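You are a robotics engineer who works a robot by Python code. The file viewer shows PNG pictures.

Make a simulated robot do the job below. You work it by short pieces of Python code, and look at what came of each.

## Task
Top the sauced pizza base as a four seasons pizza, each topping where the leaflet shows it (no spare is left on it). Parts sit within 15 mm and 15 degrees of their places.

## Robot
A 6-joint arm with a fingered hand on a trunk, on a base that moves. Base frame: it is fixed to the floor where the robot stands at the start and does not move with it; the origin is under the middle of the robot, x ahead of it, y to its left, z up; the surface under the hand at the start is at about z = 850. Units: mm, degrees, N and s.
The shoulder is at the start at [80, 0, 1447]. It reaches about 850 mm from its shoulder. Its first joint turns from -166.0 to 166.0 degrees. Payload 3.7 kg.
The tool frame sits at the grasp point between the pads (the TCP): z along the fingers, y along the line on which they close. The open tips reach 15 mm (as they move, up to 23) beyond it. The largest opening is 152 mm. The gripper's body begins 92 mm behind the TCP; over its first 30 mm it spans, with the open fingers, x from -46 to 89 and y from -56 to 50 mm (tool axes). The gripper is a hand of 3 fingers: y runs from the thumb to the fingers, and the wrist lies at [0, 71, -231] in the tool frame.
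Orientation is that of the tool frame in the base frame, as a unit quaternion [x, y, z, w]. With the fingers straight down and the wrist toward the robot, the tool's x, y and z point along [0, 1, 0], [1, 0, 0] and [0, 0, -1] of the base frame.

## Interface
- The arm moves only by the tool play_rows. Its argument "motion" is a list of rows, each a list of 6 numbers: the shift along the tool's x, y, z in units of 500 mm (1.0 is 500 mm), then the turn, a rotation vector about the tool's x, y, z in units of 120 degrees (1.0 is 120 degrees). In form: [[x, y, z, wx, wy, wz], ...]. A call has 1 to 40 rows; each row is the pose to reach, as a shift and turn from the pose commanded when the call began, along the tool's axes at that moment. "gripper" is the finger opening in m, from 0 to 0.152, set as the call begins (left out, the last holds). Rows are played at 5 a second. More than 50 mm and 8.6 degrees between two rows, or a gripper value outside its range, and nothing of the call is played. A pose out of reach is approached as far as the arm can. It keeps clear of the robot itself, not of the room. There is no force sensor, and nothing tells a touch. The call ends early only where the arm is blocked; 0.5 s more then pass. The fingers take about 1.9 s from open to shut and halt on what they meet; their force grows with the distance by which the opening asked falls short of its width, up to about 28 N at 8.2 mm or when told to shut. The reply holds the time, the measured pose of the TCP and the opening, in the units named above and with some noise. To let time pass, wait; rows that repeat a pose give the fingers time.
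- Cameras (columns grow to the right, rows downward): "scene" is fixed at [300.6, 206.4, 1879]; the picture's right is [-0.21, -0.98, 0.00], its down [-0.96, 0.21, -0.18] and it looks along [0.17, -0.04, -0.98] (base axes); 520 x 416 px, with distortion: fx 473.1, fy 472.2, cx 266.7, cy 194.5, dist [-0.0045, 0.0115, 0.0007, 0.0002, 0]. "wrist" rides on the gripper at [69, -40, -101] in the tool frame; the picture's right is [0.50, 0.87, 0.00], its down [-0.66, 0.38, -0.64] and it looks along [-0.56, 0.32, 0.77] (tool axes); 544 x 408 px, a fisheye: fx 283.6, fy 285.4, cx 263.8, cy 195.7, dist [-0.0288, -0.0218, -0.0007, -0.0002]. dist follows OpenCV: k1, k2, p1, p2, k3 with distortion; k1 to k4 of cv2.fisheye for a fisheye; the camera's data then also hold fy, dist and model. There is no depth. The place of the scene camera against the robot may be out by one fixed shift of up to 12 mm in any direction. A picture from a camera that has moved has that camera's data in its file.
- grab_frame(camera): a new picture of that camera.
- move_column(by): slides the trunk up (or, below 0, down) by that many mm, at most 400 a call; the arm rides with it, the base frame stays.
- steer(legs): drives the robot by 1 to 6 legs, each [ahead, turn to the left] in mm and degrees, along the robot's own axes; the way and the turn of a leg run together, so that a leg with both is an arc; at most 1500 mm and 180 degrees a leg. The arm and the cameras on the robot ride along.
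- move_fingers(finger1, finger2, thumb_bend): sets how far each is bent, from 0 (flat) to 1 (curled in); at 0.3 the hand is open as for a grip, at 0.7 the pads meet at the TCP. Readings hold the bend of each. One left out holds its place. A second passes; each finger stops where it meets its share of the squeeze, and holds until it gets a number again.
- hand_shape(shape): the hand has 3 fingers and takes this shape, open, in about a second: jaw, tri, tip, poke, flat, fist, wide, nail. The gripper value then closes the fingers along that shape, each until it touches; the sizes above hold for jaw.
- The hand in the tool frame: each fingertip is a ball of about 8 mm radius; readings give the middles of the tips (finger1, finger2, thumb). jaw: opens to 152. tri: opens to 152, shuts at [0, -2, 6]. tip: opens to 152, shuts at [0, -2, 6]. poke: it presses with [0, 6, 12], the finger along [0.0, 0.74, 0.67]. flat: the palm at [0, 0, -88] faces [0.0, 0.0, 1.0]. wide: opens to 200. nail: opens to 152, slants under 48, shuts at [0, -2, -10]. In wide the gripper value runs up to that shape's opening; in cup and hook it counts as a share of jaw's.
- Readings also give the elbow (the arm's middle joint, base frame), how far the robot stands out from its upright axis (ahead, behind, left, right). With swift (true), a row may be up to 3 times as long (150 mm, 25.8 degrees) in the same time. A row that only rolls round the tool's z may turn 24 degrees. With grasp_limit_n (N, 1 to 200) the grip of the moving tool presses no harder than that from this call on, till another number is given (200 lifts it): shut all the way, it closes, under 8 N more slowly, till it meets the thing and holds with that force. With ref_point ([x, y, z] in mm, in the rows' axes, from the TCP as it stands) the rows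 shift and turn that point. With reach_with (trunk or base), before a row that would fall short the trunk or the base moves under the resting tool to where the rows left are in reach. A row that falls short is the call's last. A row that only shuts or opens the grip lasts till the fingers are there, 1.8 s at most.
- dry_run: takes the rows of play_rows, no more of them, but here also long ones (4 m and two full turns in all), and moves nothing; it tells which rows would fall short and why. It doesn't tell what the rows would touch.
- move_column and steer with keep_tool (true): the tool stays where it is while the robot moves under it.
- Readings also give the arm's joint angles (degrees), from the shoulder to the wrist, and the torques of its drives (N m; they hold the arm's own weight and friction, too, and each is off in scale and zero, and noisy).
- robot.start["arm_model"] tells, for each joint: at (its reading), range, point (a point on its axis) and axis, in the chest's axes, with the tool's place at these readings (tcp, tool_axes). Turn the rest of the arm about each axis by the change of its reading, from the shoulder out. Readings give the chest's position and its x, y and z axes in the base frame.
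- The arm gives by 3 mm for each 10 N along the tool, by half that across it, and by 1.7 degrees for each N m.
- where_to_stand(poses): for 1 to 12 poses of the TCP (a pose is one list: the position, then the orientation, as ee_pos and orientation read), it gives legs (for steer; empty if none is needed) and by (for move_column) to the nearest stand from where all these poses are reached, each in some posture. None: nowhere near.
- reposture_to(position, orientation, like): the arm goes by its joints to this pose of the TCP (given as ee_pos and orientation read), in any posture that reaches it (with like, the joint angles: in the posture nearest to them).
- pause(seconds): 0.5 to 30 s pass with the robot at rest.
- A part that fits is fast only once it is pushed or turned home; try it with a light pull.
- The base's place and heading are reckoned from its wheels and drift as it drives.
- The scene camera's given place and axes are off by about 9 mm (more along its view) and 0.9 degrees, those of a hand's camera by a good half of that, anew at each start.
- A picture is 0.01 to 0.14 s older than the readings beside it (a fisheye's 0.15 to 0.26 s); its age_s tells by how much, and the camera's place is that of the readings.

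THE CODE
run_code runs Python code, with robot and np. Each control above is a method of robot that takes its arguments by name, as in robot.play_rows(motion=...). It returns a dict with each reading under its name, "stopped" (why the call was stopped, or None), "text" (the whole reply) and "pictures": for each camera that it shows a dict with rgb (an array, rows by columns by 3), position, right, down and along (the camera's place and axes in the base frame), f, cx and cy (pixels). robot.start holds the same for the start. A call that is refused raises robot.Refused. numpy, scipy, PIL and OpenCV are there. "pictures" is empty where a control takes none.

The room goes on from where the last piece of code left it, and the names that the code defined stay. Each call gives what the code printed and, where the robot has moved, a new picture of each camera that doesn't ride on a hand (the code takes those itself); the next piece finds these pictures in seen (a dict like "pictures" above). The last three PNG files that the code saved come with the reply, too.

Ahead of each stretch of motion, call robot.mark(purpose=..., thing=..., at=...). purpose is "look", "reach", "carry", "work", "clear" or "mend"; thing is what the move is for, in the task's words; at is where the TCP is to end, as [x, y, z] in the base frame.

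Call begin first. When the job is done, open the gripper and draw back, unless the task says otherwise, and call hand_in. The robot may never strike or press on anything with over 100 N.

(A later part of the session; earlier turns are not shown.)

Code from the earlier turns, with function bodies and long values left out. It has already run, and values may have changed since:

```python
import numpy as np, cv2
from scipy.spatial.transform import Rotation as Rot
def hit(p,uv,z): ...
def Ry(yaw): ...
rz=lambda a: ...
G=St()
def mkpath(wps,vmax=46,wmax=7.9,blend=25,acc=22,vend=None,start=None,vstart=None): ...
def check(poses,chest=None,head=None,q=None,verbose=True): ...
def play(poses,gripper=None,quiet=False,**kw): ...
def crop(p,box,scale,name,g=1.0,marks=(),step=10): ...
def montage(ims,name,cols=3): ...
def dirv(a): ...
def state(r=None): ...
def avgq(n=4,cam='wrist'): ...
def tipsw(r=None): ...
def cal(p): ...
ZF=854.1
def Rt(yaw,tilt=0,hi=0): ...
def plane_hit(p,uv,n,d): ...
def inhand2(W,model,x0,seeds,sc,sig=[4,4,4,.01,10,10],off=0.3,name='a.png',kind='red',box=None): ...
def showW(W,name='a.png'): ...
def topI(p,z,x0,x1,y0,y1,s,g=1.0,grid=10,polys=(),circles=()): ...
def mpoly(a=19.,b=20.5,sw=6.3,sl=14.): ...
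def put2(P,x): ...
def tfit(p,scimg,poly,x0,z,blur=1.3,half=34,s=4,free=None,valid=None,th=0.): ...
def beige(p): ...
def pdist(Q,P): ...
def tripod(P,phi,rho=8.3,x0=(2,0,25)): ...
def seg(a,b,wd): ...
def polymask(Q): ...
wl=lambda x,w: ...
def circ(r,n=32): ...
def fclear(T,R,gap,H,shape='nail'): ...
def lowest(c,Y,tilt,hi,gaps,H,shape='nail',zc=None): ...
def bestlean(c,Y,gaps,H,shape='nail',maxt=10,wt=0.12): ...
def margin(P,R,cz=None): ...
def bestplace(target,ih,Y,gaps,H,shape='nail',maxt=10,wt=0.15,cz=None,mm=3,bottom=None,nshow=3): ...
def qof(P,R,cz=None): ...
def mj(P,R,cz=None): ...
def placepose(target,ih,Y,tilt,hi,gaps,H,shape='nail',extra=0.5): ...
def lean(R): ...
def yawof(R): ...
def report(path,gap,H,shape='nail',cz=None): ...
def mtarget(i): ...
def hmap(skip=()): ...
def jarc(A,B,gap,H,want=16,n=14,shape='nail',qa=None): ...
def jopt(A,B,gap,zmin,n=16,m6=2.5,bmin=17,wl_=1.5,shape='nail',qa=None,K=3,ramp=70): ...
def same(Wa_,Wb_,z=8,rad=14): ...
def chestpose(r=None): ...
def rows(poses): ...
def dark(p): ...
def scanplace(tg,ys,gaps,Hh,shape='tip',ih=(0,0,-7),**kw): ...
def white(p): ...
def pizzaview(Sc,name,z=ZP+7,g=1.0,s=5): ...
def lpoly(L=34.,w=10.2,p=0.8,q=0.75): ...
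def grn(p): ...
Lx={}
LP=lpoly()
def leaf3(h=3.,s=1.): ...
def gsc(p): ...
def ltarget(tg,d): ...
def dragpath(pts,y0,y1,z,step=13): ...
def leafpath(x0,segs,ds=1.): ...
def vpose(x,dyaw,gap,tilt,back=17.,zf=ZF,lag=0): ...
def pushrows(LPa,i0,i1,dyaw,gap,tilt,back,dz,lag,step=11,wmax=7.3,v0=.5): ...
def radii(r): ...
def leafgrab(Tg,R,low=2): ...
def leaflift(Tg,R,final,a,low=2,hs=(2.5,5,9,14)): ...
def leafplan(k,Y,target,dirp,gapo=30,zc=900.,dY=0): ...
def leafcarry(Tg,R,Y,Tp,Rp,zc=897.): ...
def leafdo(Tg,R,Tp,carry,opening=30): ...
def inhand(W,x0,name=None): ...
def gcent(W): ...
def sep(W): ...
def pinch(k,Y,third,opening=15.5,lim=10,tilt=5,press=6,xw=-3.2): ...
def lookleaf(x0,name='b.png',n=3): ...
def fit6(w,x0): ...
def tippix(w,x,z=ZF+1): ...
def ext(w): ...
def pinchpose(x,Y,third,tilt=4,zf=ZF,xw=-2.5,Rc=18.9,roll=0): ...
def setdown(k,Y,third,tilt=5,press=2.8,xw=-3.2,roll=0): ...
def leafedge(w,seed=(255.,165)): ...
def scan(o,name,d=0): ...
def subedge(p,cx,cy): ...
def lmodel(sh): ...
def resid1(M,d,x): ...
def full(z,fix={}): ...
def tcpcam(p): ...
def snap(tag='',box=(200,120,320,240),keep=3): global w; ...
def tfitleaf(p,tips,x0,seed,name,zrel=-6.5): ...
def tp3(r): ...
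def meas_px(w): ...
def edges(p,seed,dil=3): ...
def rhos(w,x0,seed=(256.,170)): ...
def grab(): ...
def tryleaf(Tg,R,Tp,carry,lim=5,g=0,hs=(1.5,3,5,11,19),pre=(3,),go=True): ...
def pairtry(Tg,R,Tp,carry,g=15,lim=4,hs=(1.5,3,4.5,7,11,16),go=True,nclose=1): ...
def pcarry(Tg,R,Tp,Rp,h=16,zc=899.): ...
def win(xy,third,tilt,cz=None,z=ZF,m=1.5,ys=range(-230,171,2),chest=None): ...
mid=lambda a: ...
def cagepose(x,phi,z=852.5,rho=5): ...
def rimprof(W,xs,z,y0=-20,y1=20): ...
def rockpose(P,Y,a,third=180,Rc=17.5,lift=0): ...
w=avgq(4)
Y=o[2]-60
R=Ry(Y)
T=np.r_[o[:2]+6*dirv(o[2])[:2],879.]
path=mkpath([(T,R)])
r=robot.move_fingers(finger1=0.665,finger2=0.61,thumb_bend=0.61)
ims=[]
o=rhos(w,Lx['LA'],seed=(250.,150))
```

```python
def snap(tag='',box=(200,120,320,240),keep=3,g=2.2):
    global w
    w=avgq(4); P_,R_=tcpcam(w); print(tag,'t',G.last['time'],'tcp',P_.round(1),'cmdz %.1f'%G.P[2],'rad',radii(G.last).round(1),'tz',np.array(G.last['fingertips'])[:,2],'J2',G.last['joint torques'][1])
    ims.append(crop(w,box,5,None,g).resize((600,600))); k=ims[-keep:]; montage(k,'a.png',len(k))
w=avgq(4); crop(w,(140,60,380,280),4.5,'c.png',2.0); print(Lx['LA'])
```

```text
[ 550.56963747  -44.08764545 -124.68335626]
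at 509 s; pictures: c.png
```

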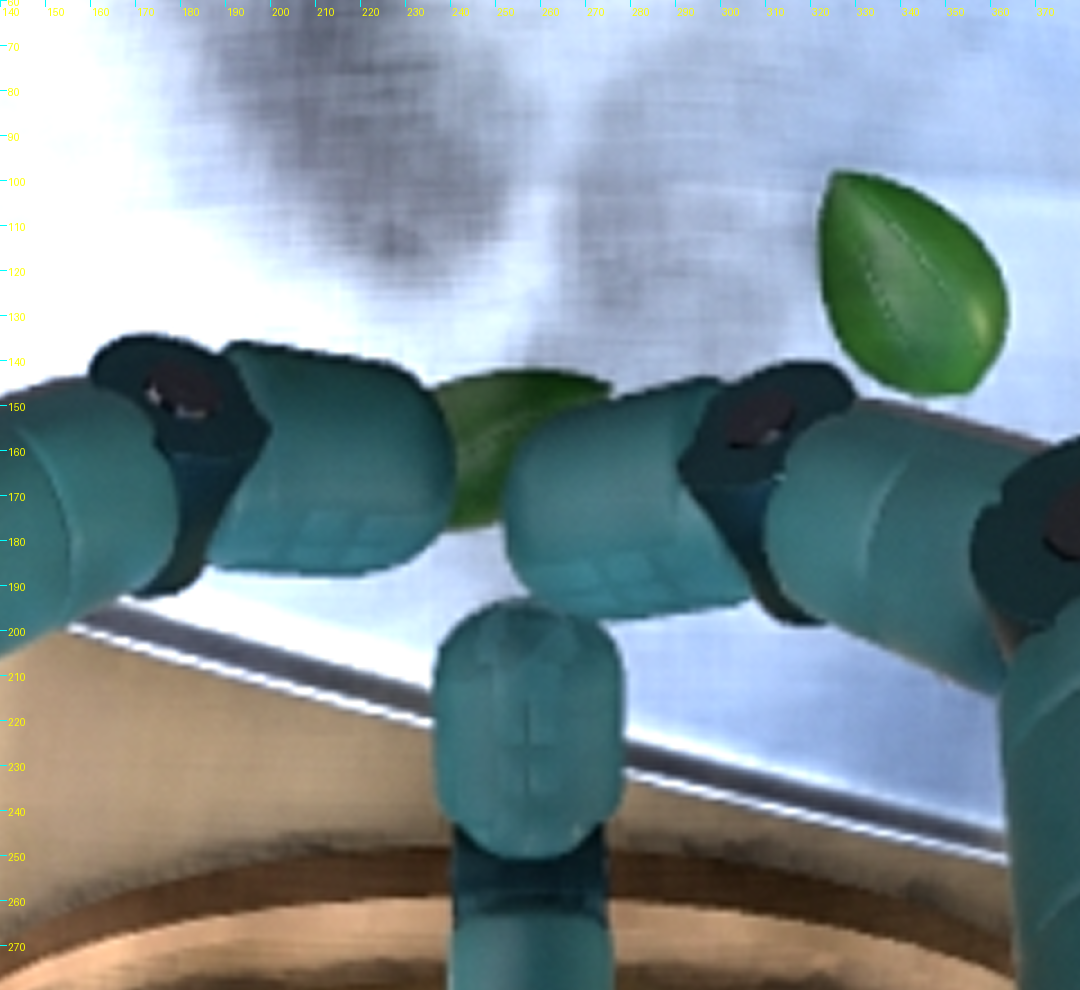

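```python
x=Lx['LA']; Y=x[2]; R=Ry(Y); T=np.r_[x[:2]+(-19+17.2)*dirv(Y)[:2],891.]
path=mkpath([(T,R)]); assert check(path)
robot.mark(purpose='reach',thing='basil leaf',at=[float(v) for v in np.round(T-[0,0,22])])
r=play(path,quiet=True)
r=robot.hand_shape(shape='jaw'); G.last=r
r=play([(T,R)]*6+[(T-[0,0,4],R),(T-[0,0,9],R),(T-[0,0,13],R)],gripper=30); state()
snap('jaw',box=(180,90,330,240),keep=1); o=rhos(w,Lx['LA'],seed=(255.,155)); crop(w,(140,60,380,280),4.5,'c.png',2.0)
```

```text
n 10 q end [  36.   47.    0.   67.   42. -105.  109.] min [  32.   36.    0.   67.   16. -105.  109.] max [ 36.  47.   0.  86.  42. -85. 159.]
t 516.7 pos [553.5 -43.  878.5] err [ 1.9 -0.4  0.5] [-0.22  0.07 -0.01] gap 31.6 stopped None
tips [[20.1, 11.8, 5.6], [-19.8, 11.6, 6.6], [-0.5, -24.4, 6.6]] bend [0.62, 0.62, 0.62] tq [0.12, 17.65, 3.21, 5.79, 0.66, -0.13, 0.01] gap 31.6
jaw t 516.7 tcp [553.9 -42.9 879.3] cmdz 878.0 rad [23.3 22.9 24.4] tz [5.6 6.6 6.6] J2 17.65
leaf [ 552.7  -44.8 -121.7] rho [12.2 12.2  9.6] fingers in leaf frame [[10.6, 19.5], [8.4, -20.4], [-26.6, 0.6]]
at 517 s; pictures: scene, a.png, c.png
```

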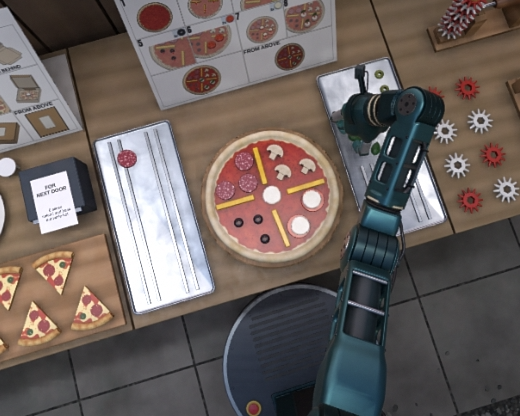

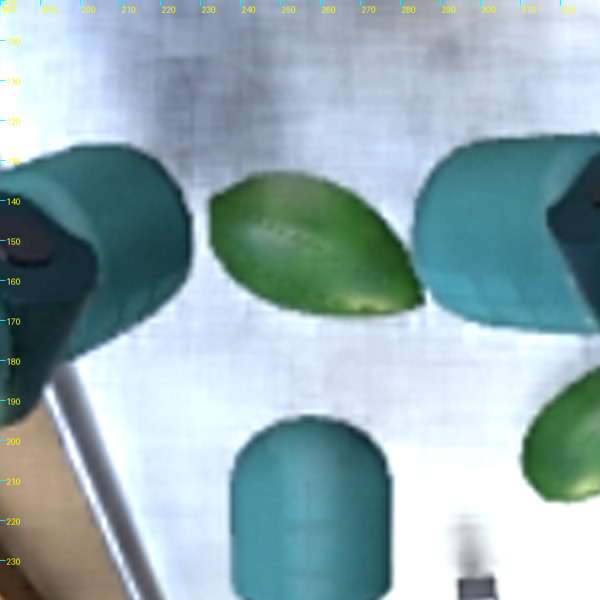

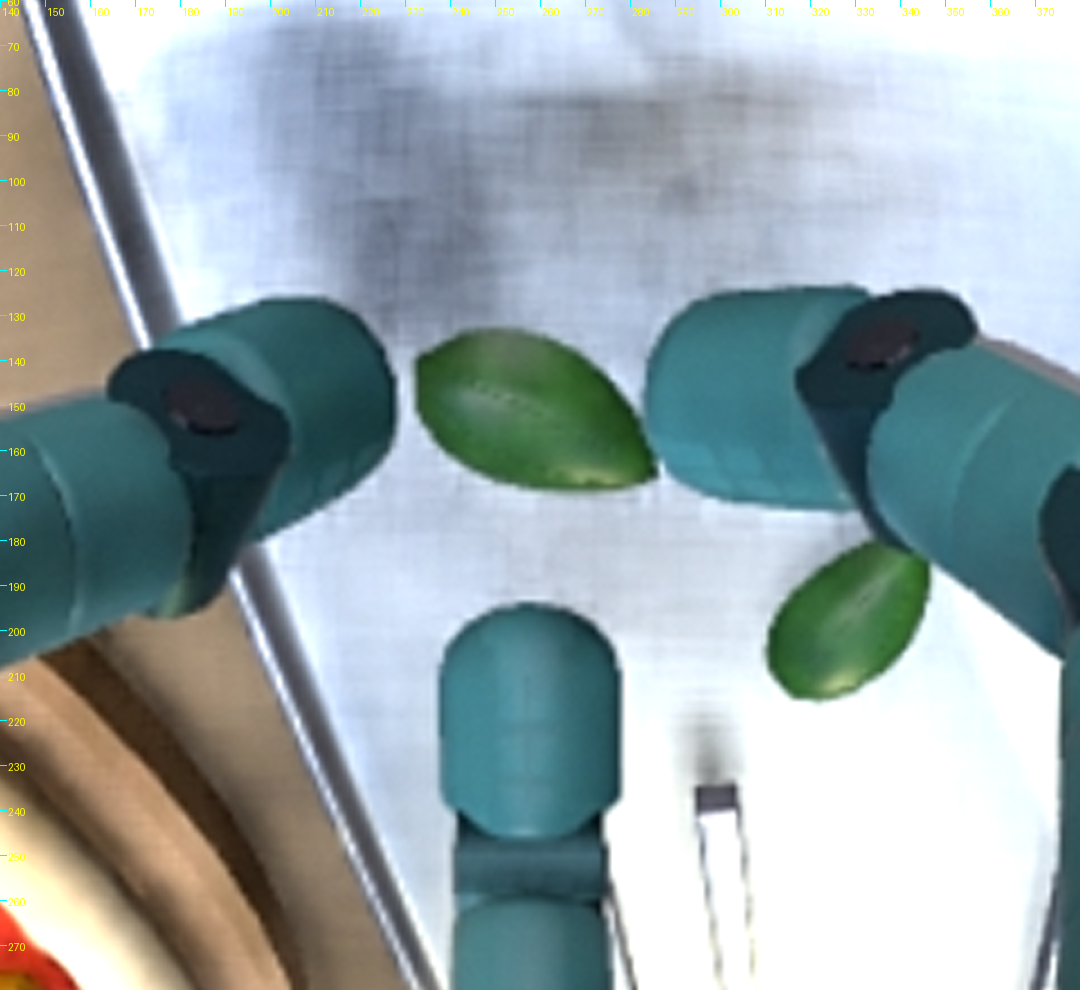

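```python
w=avgq(8); pw=cal(w); P_,R_=tcpcam(w); print(P_, G.P)
crop(w,(222,125,296,178),14,'a.png',2.0,step=5)
for z in (ZF,ZF+2):
    b_=hit(pw,np.array([232.3,140.5]),z); t_=hit(pw,np.array([286.,165.3]),z); d=t_-b_
    print(z,b_.round(1),t_.round(1),np.linalg.norm(d).round(1),np.degrees(np.arctan2(d[1],d[0])).round(1),'base in hand',(rz(-Y)@(b_-P_)).round(1),'tip',(rz(-Y)@(t_-P_)).round(1))
print(LP[:,0].min(),LP[:,0].max())
```

```text
[553.86118525 -42.93206601 879.34783288] [551.59391069 -42.60748857 878.        ]
854.1 [561.7 -30.7 854.1] [543.9 -57.4 854.1] 32.1 -123.8 base in hand [-14.5  -0.5 -25.2] tip [ 17.6  -0.  -25.2]
856.1 [562.8 -31.  856.1] [545.2 -57.3 856.1] 31.6 -123.8 base in hand [-14.8   0.6 -23.2] tip [ 16.7   1.  -23.2]
-17.0 17.0
at 517 s; pictures: a.png
```

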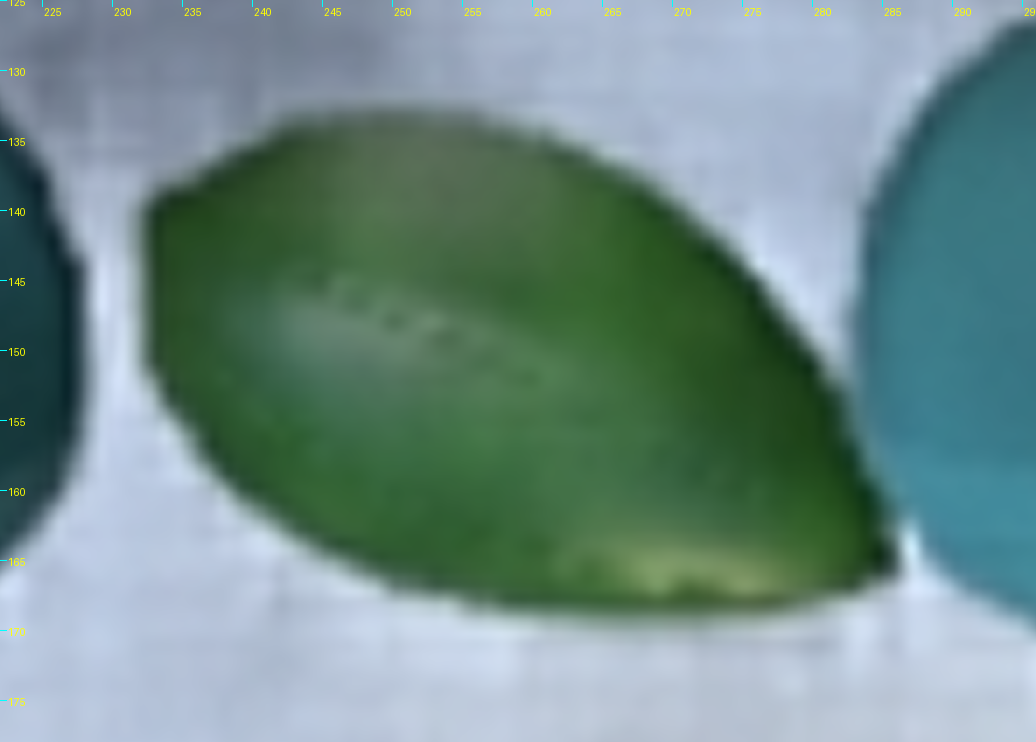

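```python
P0=G.P.copy(); R=G.R; u=dirv(Y+180); Tq=np.r_[P0[:2],867.]; ims=[]; bx=(200,110,320,230)
robot.mark(purpose='work',thing='basil leaf',at=[float(v) for v in np.round(Tq+5*u)])
r=play([(P0-[0,0,1],R),(P0-[0,0,3],R),(P0-[0,0,5],R)],gripper=19); snap('hover',bx)
r=play([(Tq+[0,0,3],R),(Tq+[0,0,1],R),(Tq,R)]); snap('press',bx)
r=play([(Tq+1.5*u,R),(Tq+3.2*u,R),(Tq+5*u,R)]); snap('drag',bx); state()
```

```text
t 517.8 pos [552.9 -44.1 874. ] err [ 1.3 -1.5  1. ] [-0.22  0.07 -0.01] gap 20.1 stopped None
hover t 517.8 tcp [553.8 -43.3 873.7] cmdz 873.0 rad [14.5 13.9 14.9] tz [3.7 4.2 4.5] J2 17.42
t 518.5 pos [553.7 -42.8 870.1] err [ 2.1 -0.2  3.1] [-0.25 -0.04 -0.01] gap 19.2 stopped None
press t 518.5 tcp [553.3 -42.2 871.2] cmdz 867.0 rad [17.3 18.  18.5] tz [6.9 5.6 6.4] J2 15.08
t 519.5 pos [553.8 -38.8 868.3] err [-0.6 -0.3  1.3] [-0.36 -0.01 -0.12] gap 19.8 stopped None
drag t 519.5 tcp [554.2 -39.2 870.8] cmdz 867.0 rad [17.3 18.  17.3] tz [6.9 5.6 6.2] J2 16.08
tips [[14.7, 9.1, 6.9], [-15.4, 9.4, 5.6], [0.4, -17.3, 6.2]] bend [0.65, 0.65, 0.65] tq [-0.72, 16.08, 3.04, 4.32, 0.69, -0.29, 0.11] gap 19.8
at 519 s; pictures: scene, a.png
```

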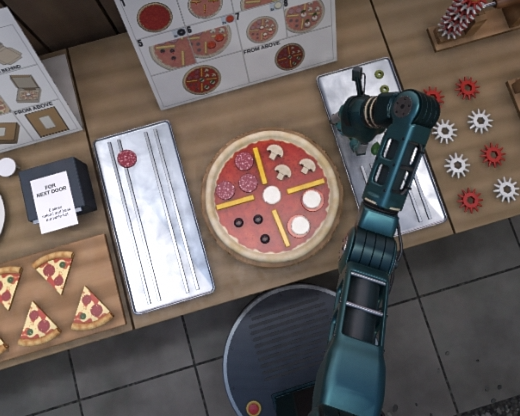

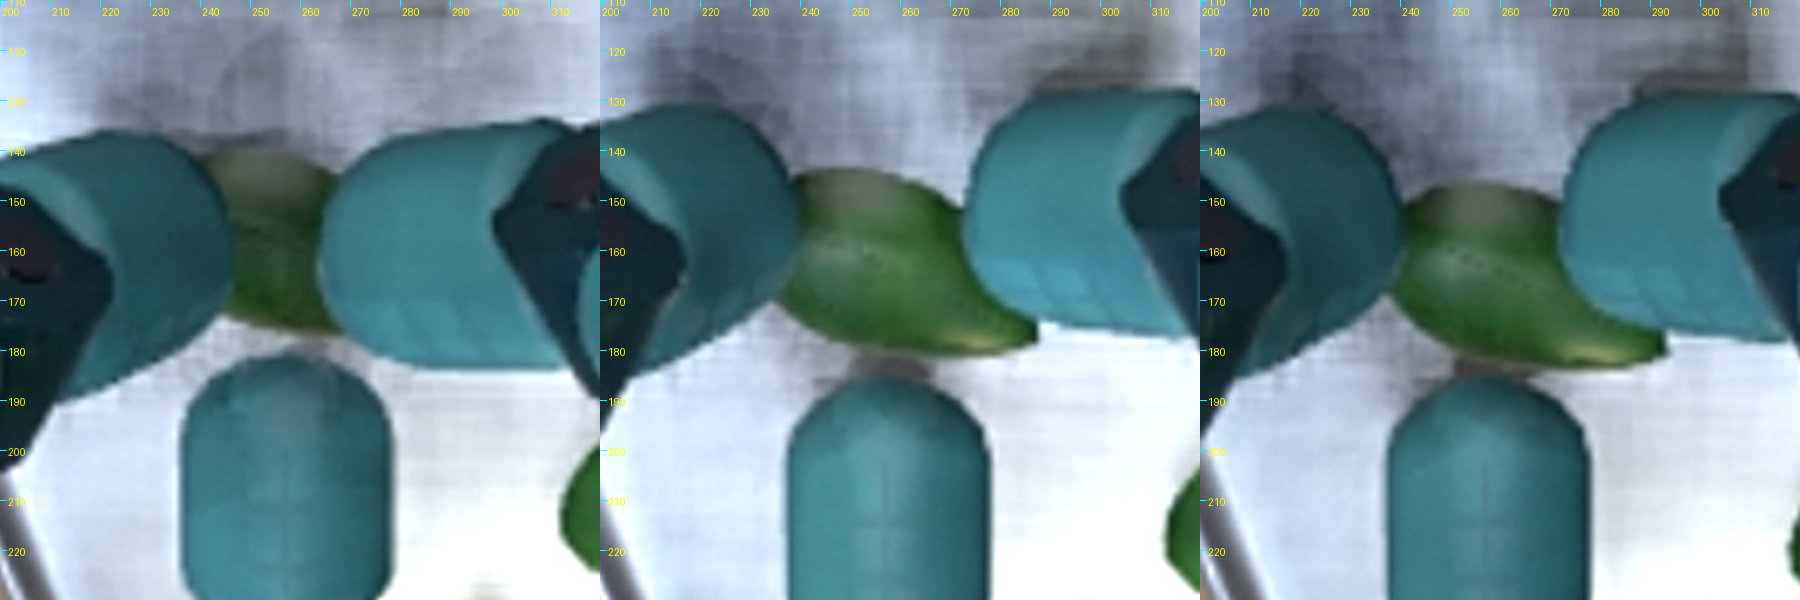

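```python
ims=[]; Tq2=Tq-3.2*u; Rq=Rt(Y,3,Y); print(Tq2)
robot.mark(purpose='work',thing='basil leaf',at=[float(v) for v in np.round(Tq2+5*u)])
r=play([(G.P+[0,0,5],R),(Tq+1*u+[0,0,8],Rq),(Tq2+[0,0,8],Rq),(Tq2+[0,0,7],Rq)]); snap('hover',bx)
r=play([(Tq2+[0,0,4],Rq),(Tq2+[0,0,2],Rq)]); snap('press',bx)
r=play([(Tq2+[0,0,2]+a*u,Rq) for a in (1.3,2.6,4)]); snap('drag',bx); state()
```

```text
[549.77298052 -45.23887857 867.        ]
t 520.6 pos [551.1 -44.2 875.2] err [1.3 1.  1.2] [ 0.08 -0.12 -0.01] gap 18.9 stopped None
hover t 520.6 tcp [551.6 -44.7 875.6] cmdz 874.0 rad [18.  18.  17.3] tz [6.4 5.6 6.2] J2 17.89
t 521.5 pos [550.4 -44.  869.4] err [0.6 1.2 0.4] [ 0.16 -0.26 -0.01] gap 19.0 stopped None
press t 521.5 tcp [551.1 -44.8 871.9] cmdz 869.0 rad [18.  18.  17.3] tz [6.4 5.6 6.2] J2 17.71
t 522.5 pos [553.5 -42.  870.8] err [ 1.5 -0.1  1.8] [ 0.19 -0.16 -0.01] gap 20.1 stopped None
drag t 522.5 tcp [554.  -41.  870.2] cmdz 869.0 rad [18.  18.  17.3] tz [6.4 5.6 6.2] J2 18.05
tips [[15.5, 9.1, 6.4], [-15.4, 9.4, 5.6], [0.4, -17.3, 6.2]] bend [0.65, 0.65, 0.65] tq [-0.68, 18.05, 2.83, 5.25, 0.57, -0.12, 0.03] gap 20.1
at 522 s; pictures: scene, a.png
```

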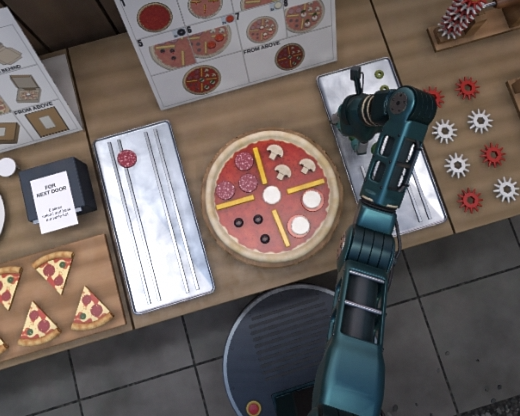

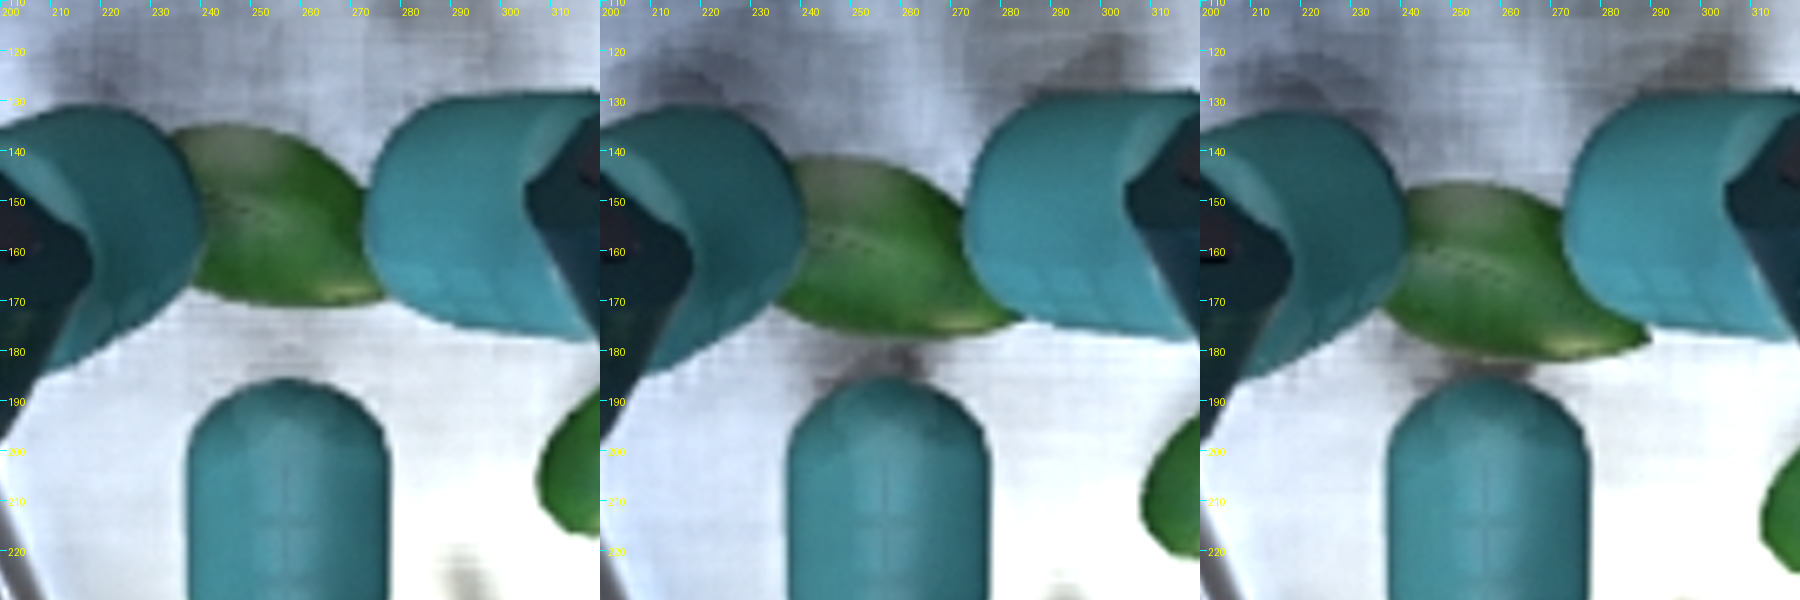

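```python
ims=[]; Tq3=Tq2-1.5*u-[0,0,0.8]
robot.mark(purpose='work',thing='basil leaf',at=[float(v) for v in np.round(Tq3+5*u)])
r=play([(G.P+[0,0,4],Rq),(Tq3+[0,0,7],Rq),(Tq3+[0,0,5],Rq),(Tq3+[0,0,2],Rq),(Tq3,Rq)]); snap('press',bx)
r=play([(Tq3+a*u,Rq) for a in (1.5,3)]); snap('drag',bx)
r=play([(Tq3+a*u,Rq) for a in (4.5,6)]); snap('drag',bx); state()
```

```text
t 523.6 pos [551.7 -46.3 869.5] err [2.8 0.2 3.3] [ 0.26 -0.3  -0.01] gap 20.1 stopped None
press t 523.6 tcp [552.8 -45.6 871. ] cmdz 866.2 rad [18.  18.  17.3] tz [6.4 5.6 6.2] J2 14.69
t 524.5 pos [551.  -44.1 869.4] err [ 0.4 -0.1  3.2] [ 0.16 -0.26 -0.01] gap 19.9 stopped None
drag t 524.5 tcp [551.9 -44.2 870.5] cmdz 866.2 rad [18.  18.  16.3] tz [6.4 5.6 5.4] J2 15.16
t 525.2 pos [552.6 -42.5 869.7] err [ 0.3 -1.   3.5] [ 0.15 -0.27 -0.12] gap 19.7 stopped None
drag t 525.2 tcp [554.6 -42.2 870.1] cmdz 866.2 rad [18.  18.  16.3] tz [6.4 5.6 5.4] J2 15.1
tips [[15.5, 9.1, 6.4], [-15.4, 9.4, 5.6], [-0.1, -16.3, 5.4]] bend [0.65, 0.65, 0.65] tq [-1.41, 15.1, 3.0, 4.9, 0.68, -0.22, 0.01] gap 19.7
at 525 s; pictures: scene, a.png
```

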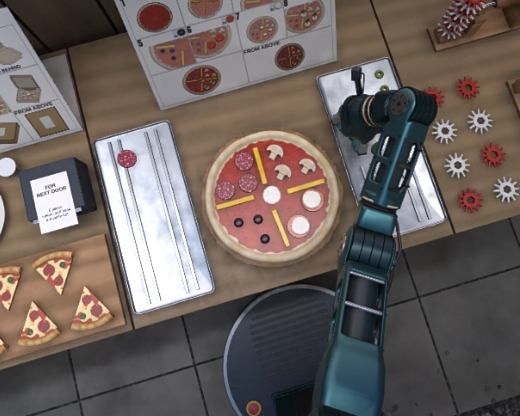

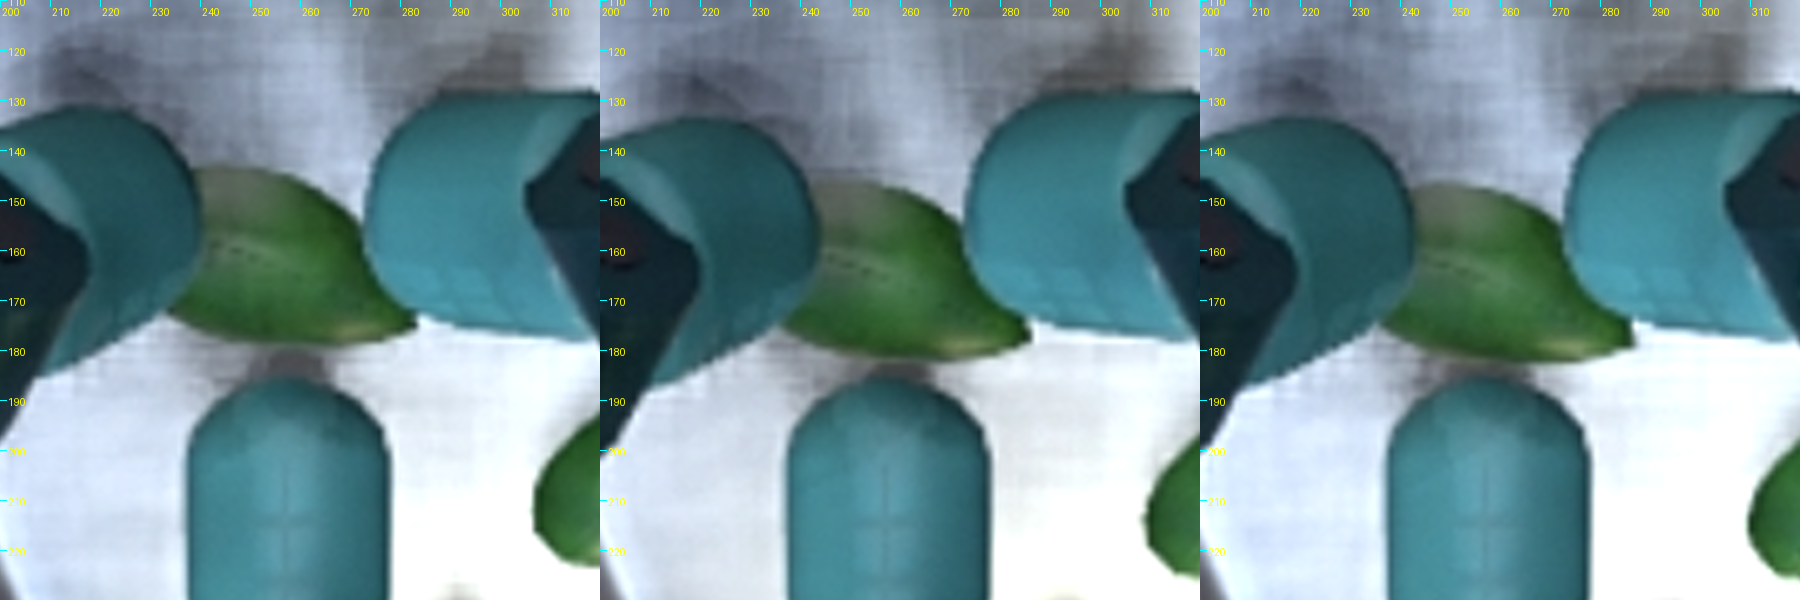

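```python
ims=ims[-1:]; Pc=G.P.copy(); Rc_=G.R.copy(); ball=Pc+Rc_@np.array([0,-17.3,6.2])
def rollp(a,d,dz=0):
    Q=Rot.from_rotvec(np.radians(a)*dirv(Y-90)).as_matrix(); return ball+Q@(Pc-ball)+(8*np.radians(a)+d)*u+[0,0,dz],Q@Rc_
path=[rollp(2.5,.5),rollp(5,1)]; assert check(path)
robot.mark(purpose='work',thing='basil leaf',at=[float(v) for v in np.round(rollp(11,2)[0])])
r=play(path); snap('roll5',bx)
path=[rollp(8,1.5),rollp(11,2)]; assert check(path)
r=play(path); snap('roll11',bx); state(); print(tipsw().round(1))
```

```text
n 2 q end [  32.   47.    0.   63.   33. -103.  108.] min [  32.   47.    0.   63.   33. -103.  107.] max [  33.   47.    0.   64.   35. -103.  108.]
t 526.1 pos [553.1 -39.1 873.4] err [-0.6  0.5  5.7] [-0.09 -0.09 -0.32] gap 19.6 stopped None
roll5 t 526.1 tcp [555.1 -40.3 873.3] cmdz 867.7 rad [18.  18.  17.8] tz [6.4 5.6 6.5] J2 15.29
n 2 q end [  29.   48.    0.   62.   26. -103.  109.] min [  29.   48.    0.   62.   26. -103.  108.] max [  30.   48.    0.   63.   29. -103.  109.]
t 526.8 pos [556.7 -38.1 873.7] err [ 1.4 -0.8  4.4] [ 0.05 -0.34 -0.33] gap 19.9 stopped None
roll11 t 526.8 tcp [557.4 -36.8 874.3] cmdz 869.3 rad [18.  18.  17.8] tz [6.4 5.6 6.5] J2 15.81
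tips [[15.5, 9.1, 6.4], [-15.4, 9.4, 5.6], [0.6, -17.8, 6.5]] bend [0.65, 0.65, 0.65] tq [-1.73, 15.81, 2.78, 4.22, 0.58, -0.05, -0.01] gap 19.9
[[563.5 -55.5 869.7]
 [538.1 -37.8 870.4]
 [566.3 -25.6 863.2]]
at 527 s; pictures: scene, a.png
```

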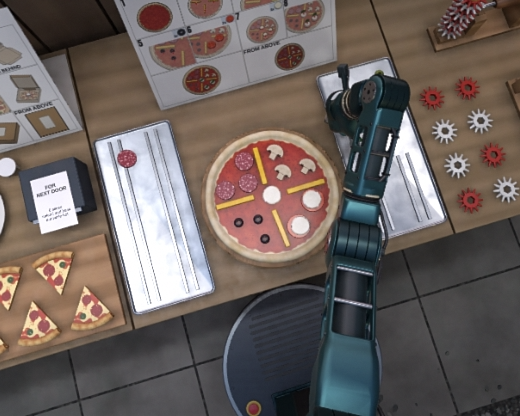

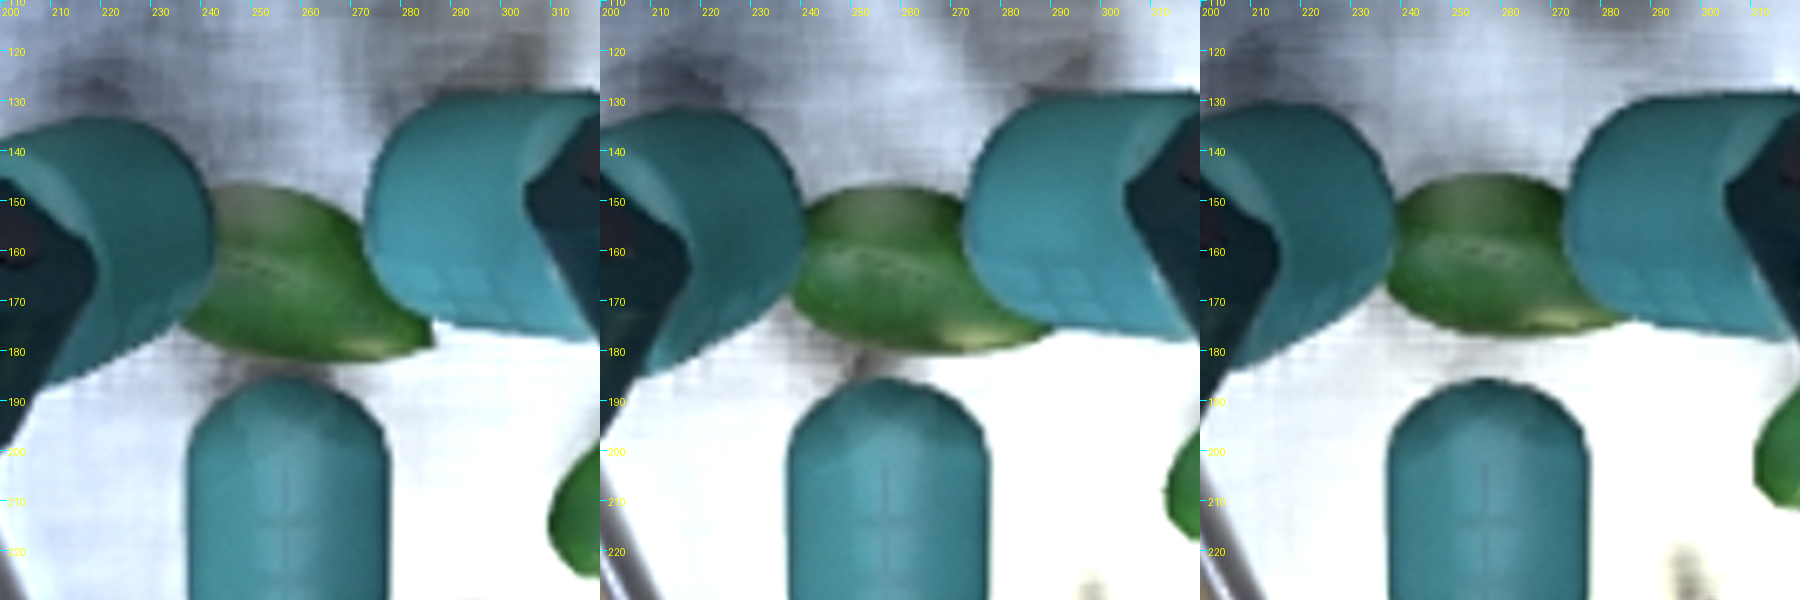

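```python
R=Ry(Y); Th=np.r_[554.,-41.5,891.]
robot.mark(purpose='reach',thing='basil leaf',at=[554.,-41.5,852.5])
r=play(mkpath([(Th,R)]),quiet=True)
r=robot.hand_shape(shape='nail'); G.last=r
r=play([(Th,R)]*5+[(Th-[0,0,h],R) for h in (3,9,17,24,29)],gripper=30,grasp_limit_n=200); state()
ims=[]; snap('nail',keep=1); o=rhos(w,np.array([554,-41.5,-120.]),seed=(255.,165))
```

```text
t 533.4 pos [553.6 -39.8 863.6] err [-0.4  1.7  1.6] [-0.14 -0.08 -0.12] gap 29.8 stopped None
tips [[20.0, 11.1, -9.3], [-20.2, 10.9, -10.5], [-0.3, -23.0, -9.9]] bend [0.68, 0.68, 0.54] tq [0.19, 18.16, 2.61, 5.87, 0.61, -0.11, 0.0] gap 29.8
nail t 533.4 tcp [554.8 -39.5 864. ] cmdz 862.0 rad [22.9 23.  23. ] tz [ -9.3 -10.5  -9.9] J2 18.16
leaf [ 550.9  -43.9 -120.3] rho [11.6 10.3 12. ] fingers in leaf frame [[6.8, 20.2], [3.5, -19.8], [-28.7, 2.6]]
at 533 s; pictures: scene, a.png
```

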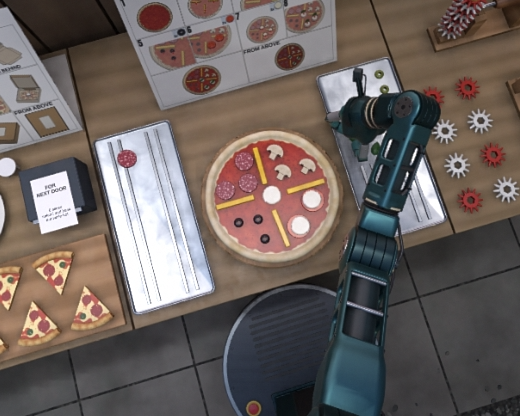

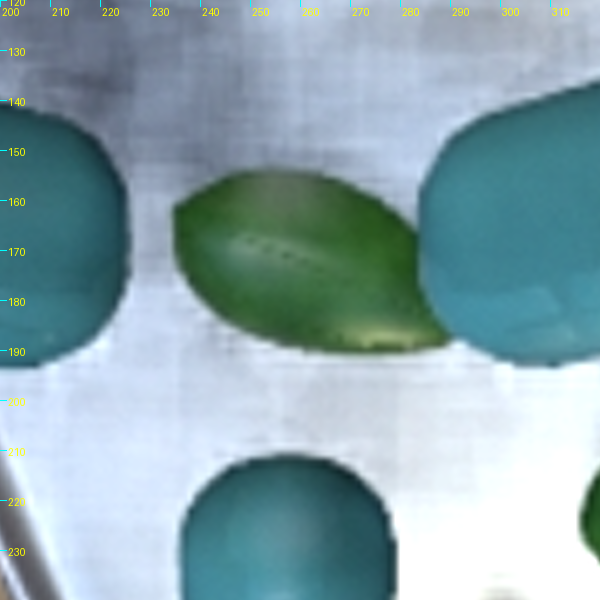

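```python
Lx['LA']=o.copy(); Y=-121.; R=Ry(Y); Tg=np.array([549.6,-47.0,848.5]); bx=(215,140,305,230); ims=[]
robot.mark(purpose='reach',thing='basil leaf',at=[549.6,-47.0,852.5])
r=play([(np.array([551.5,-44.5,860.]),Ry(-122.5)),(Tg+[0,0,7],R),(Tg+[0,0,3],R),(Tg,R)])
r=play([(Tg,R)]*4,gripper=12,grasp_limit_n=1.5); snap('1.5N',bx)
r=play([(Tg,R)]*4,grasp_limit_n=4); snap('4N',bx)
```

```text
t 534.4 pos [551.3 -46.  851.6] err [1.7 1.  3.1] [-0.17 -0.19  0.04] gap 29.6 stopped None
t 535.7 pos [550.6 -47.7 851. ] err [ 1.  -0.7  2.5] [-0.17 -0.19  0.04] gap 20.5 stopped None
1.5N t 535.7 tcp [550.6 -48.2 851.7] cmdz 848.5 rad [17.4 16.6 19.1] tz [-11.2 -11.1  -9.7] J2 16.73
t 536.6 pos [551.  -47.5 851.4] err [ 1.4 -0.5  2.9] [-0.17 -0.19  0.04] gap 17.8 stopped None
4N t 536.6 tcp [551.  -47.9 852. ] cmdz 848.5 rad [15.5 13.8 17.9] tz [-11.7 -11.8 -10. ] J2 15.95
at 537 s; pictures: scene, a.png
```

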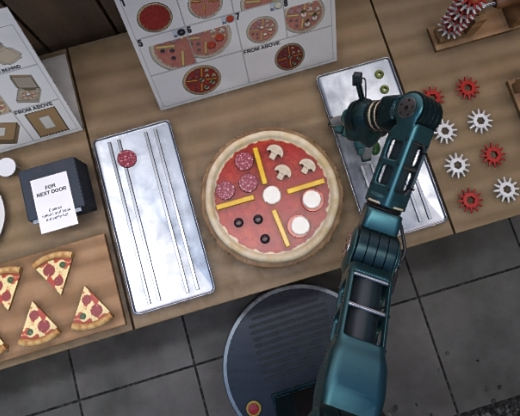

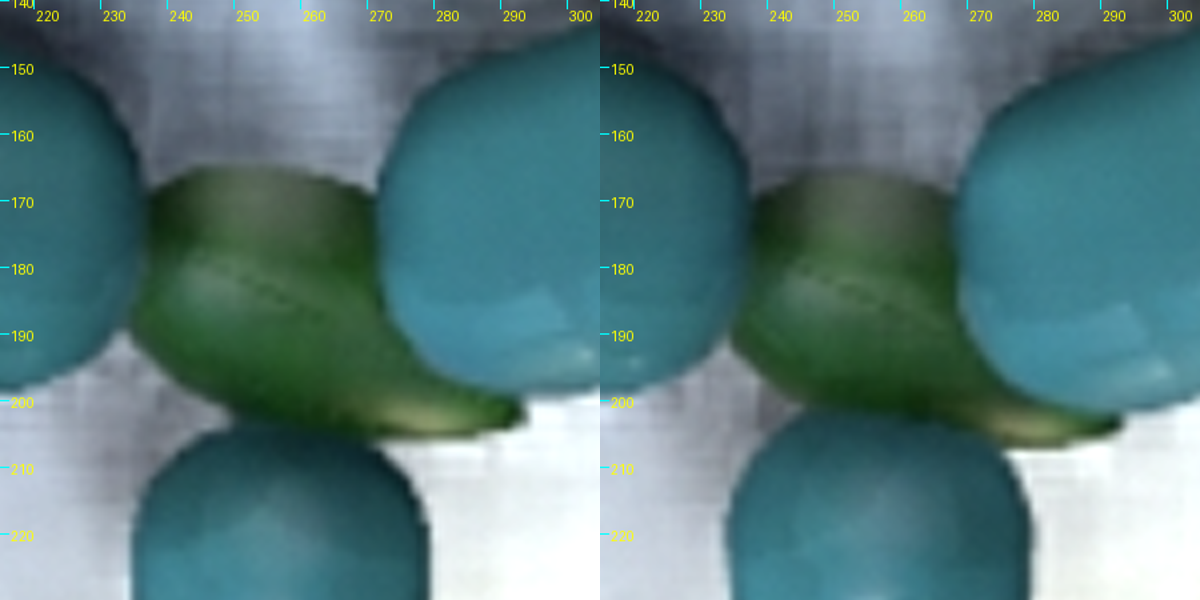

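```python
robot.mark(purpose='work',thing='basil leaf',at=[549.6,-47.0,852.5])
r=play([(Tg,R)]*3,grasp_limit_n=8); snap('8N',bx); state()
```

```text
t 537.3 pos [551.8 -47.  852. ] err [2.2 0.  3.5] [-0.34 -0.38  0.04] gap 16.4 stopped None
8N t 537.3 tcp [551.9 -46.7 852.4] cmdz 848.5 rad [13.9 13.8 16.3] tz [-11.8 -11.8  -9.4] J2 15.31
tips [[11.9, 7.1, -11.8], [-12.3, 6.3, -11.8], [0.0, -16.3, -9.4]] bend [0.73, 0.73, 0.57] tq [0.41, 15.31, 2.74, 4.48, 0.23, -0.57, 0.14] gap 16.4
at 537 s; pictures: scene, a.png
```

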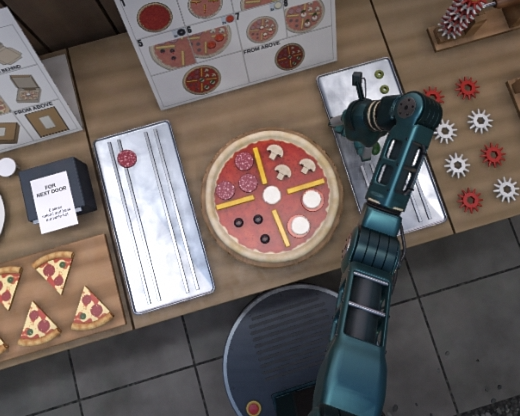

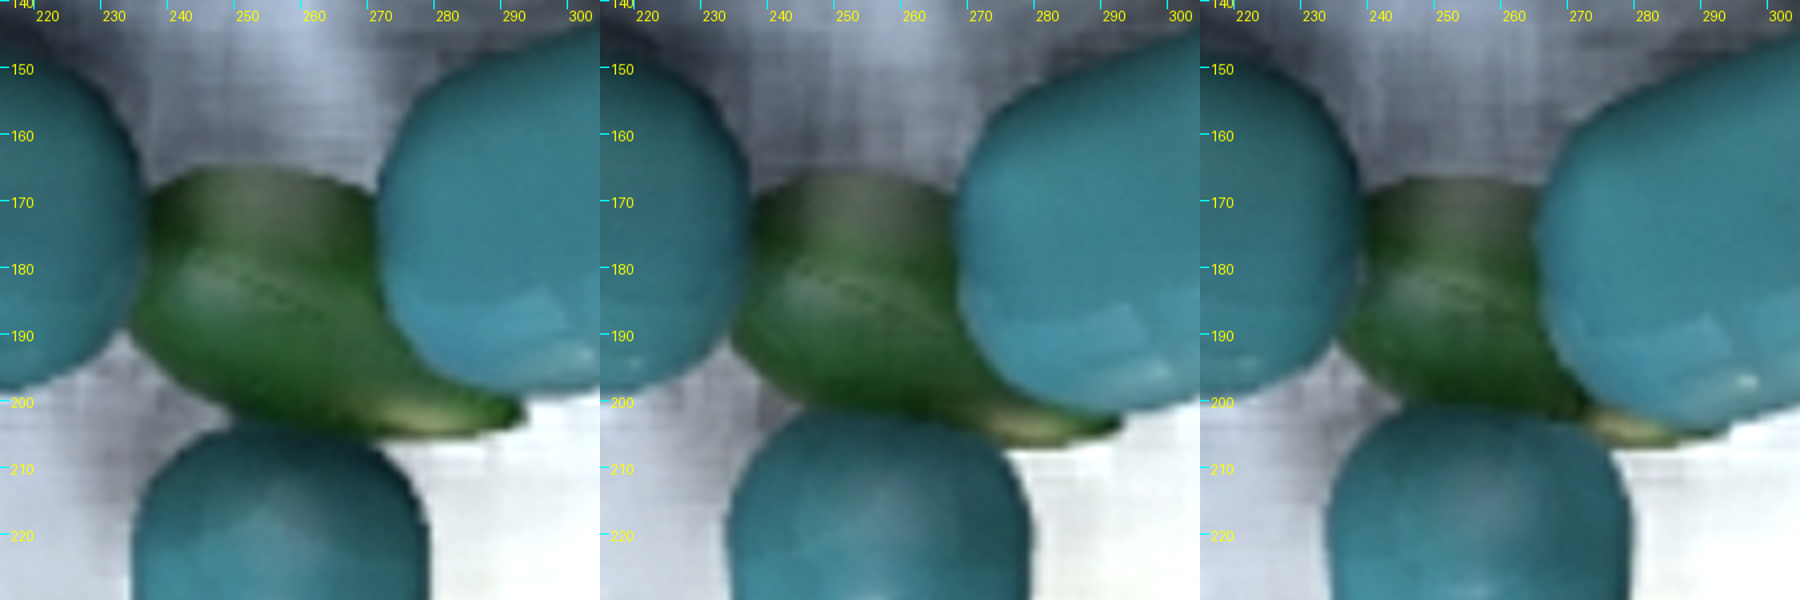

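```python
p_,r_=rockpose(Tg,Y,-7,Rc=14); p1_,r1_=rockpose(Tg,Y,-3.5,Rc=14)
r=play([(p1_,r1_),(p_,r_),(p_,r_)]); snap('thumb down',bx); state(); print(tipsw().round(1))
```

```text
t 538.2 pos [551.7 -46.7 852.4] err [2.3 0.6 4.7] [ 0.05 -0.17  0.09] gap 14.6 stopped None
thumb down t 538.2 tcp [551.5 -46.8 853.7] cmdz 847.7 rad [14.2 12.9 13.6] tz [-11.1 -10.4 -11.7] J2 13.84
tips [[12.3, 7.1, -11.1], [-11.2, 6.4, -10.4], [0.1, -13.6, -11.7]] bend [0.73, 0.73, 0.58] tq [-0.15, 13.84, 2.82, 4.0, 0.01, -0.58, 0.14] gap 14.6
[[559.3 -57.9 864.3]
 [539.4 -45.3 863.5]
 [559.4 -34.  862.4]]
at 538 s; pictures: scene, a.png
```

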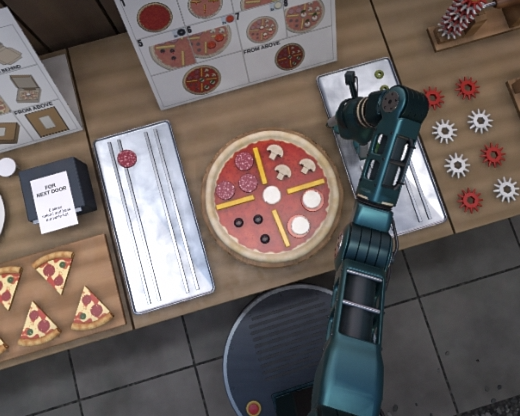

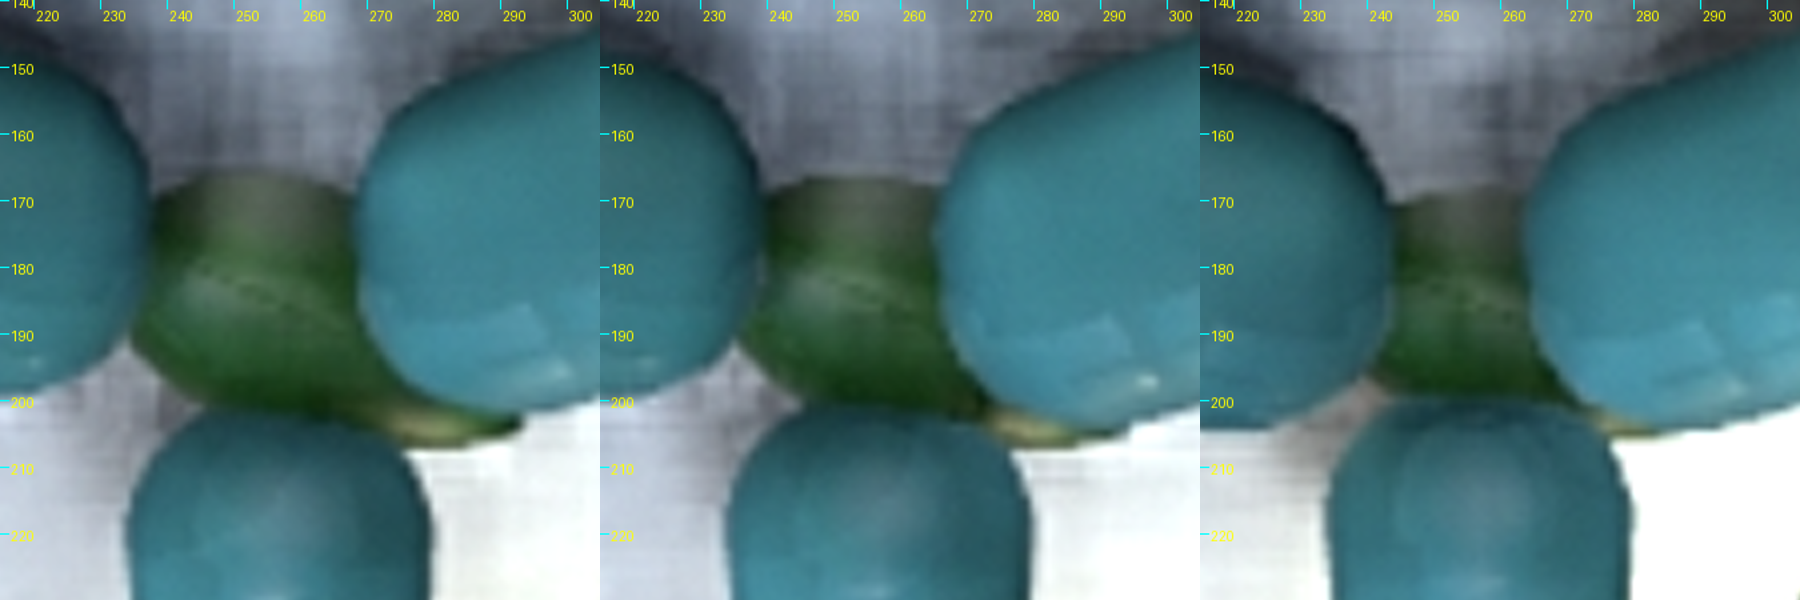

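```python
xg=np.array([549.,-48.,-121.]); Y=xg[2]-60
T,R=pinchpose(xg,Y,60,tilt=5,xw=-3.5,Rc=16.8); print(T)
robot.mark(purpose='reach',thing='basil leaf',at=[float(v) for v in np.round(T)])
path=[(G.P+[0,0,4],G.R)]+mkpath([(T+[0,0,10],R)],start=(G.P+[0,0,11],G.R),vstart=20); assert check(path)
r=play(path,gripper=30,grasp_limit_n=200)
ims=[]; snap('over',keep=1); o=rhos(w,xg,seed=(255.,165))
```

```text
[546.04389113 -52.91979135 852.57016126]
n 11 q end [ 30.  36.   0.  83.  11. -83. 157.] min [  30.   36.    0.   60.   11. -102.  102.] max [ 33.  47.   0.  83.  34. -83. 157.]
t 540.8 pos [547.5 -52.5 863.7] err [1.5 0.4 1.1] [ 0.09  0.05 -0.06] gap 29.0 stopped None
over t 540.8 tcp [546.  -52.3 864.5] cmdz 862.6 rad [22.6 22.7 23.2] tz [ -9.8  -9.9 -10.3] J2 17.07
leaf [ 544.   -50.5 -126.1] rho [ 6.8  8.8 13.7] fingers in leaf frame [[21.8, 5.2], [-10.3, -17.8], [-14.2, 21.5]]
at 541 s; pictures: scene, a.png
```

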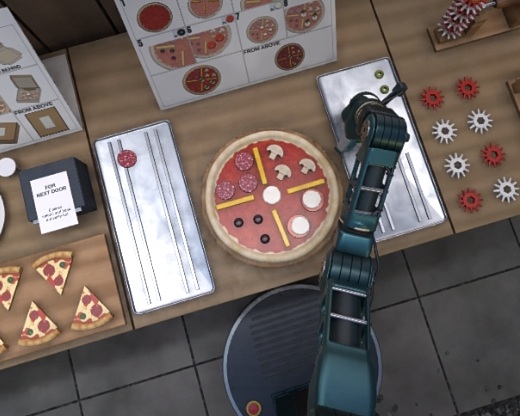

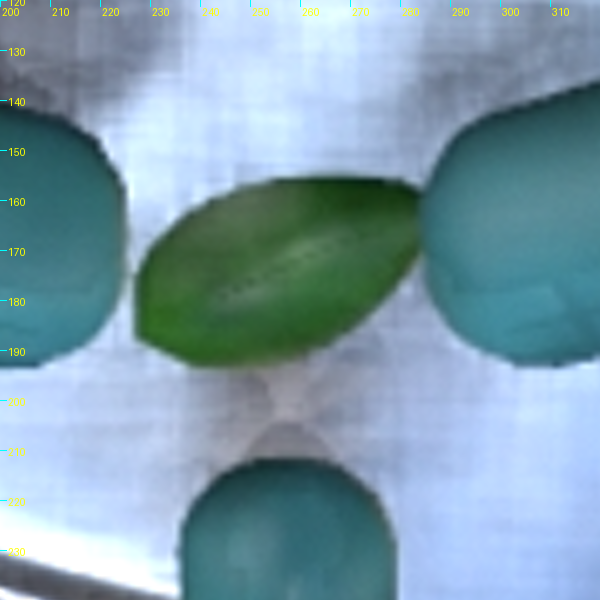

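```python
Lx['LA']=o.copy(); Y=o[2]-60
T,R=pinchpose(o,Y,60,tilt=6,xw=-3.2,Rc=16.8); T=T+[-0.4,-0.5,0]; Tg=T-[0,0,2.6]; print(T); bx=(210,130,310,230); ims=[]
path=[(np.r_[(T+G.P)[:2]/2,T[2]+7],Rot.from_rotvec(.6*Rot.from_matrix(R@G.R.T).as_rotvec()).as_matrix()@G.R),(T+[0,0,3],R),(T-[0,0,0.6],R),(Tg,R)]; assert check(path)
robot.mark(purpose='reach',thing='basil leaf',at=[float(v) for v in np.round(T)])
r=play(path); snap('down',bx)
r=play([(Tg,R)]*2,gripper=14,grasp_limit_n=2,quiet=True); fa=grab(); ra=r
r=play([(Tg+[0,0,h],R) for h in (1.2,2.4,3.6,5)],quiet=True); fb=grab(); rb=r
for f_,r_ in ((fa,ra),(fb,rb)): ims.append(crop(f_,bx,6,None,2.2)); print(r_['time'],r_['ee_pos'],radii(r_).round(1),np.array(r_['fingertips'])[:,2],r_['finger_gap'])
montage(ims[-3:],'a.png',3)
```

```text
[539.90743622 -55.99970057 852.73282014]
n 4 q end [ 30.  34.   0.  83.   7. -81. 161.] min [ 30.  34.   0.  83.   7. -83. 159.] max [ 30.  35.   0.  84.   9. -81. 161.]
t 542.0 pos [541.2 -56.  852.5] err [ 1.3 -0.   2.4] [-0.09 -0.11 -0.18] gap 29.2 stopped None
down t 542.0 tcp [540.4 -54.4 852.9] cmdz 850.1 rad [22.6 22.7 23.2] tz [ -9.8  -9.9 -10.3] J2 13.68
542.9 [540.8, -55.7, 852.1] [16.3 17.4 18.6] [-11.2 -11.2 -11.5] 20.2
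544.1 [542.0, -55.2, 857.1] [16.1 15.6 15.5] [ -9.7 -11.5  -9.6] 16.4
at 544 s; pictures: scene, a.png
```

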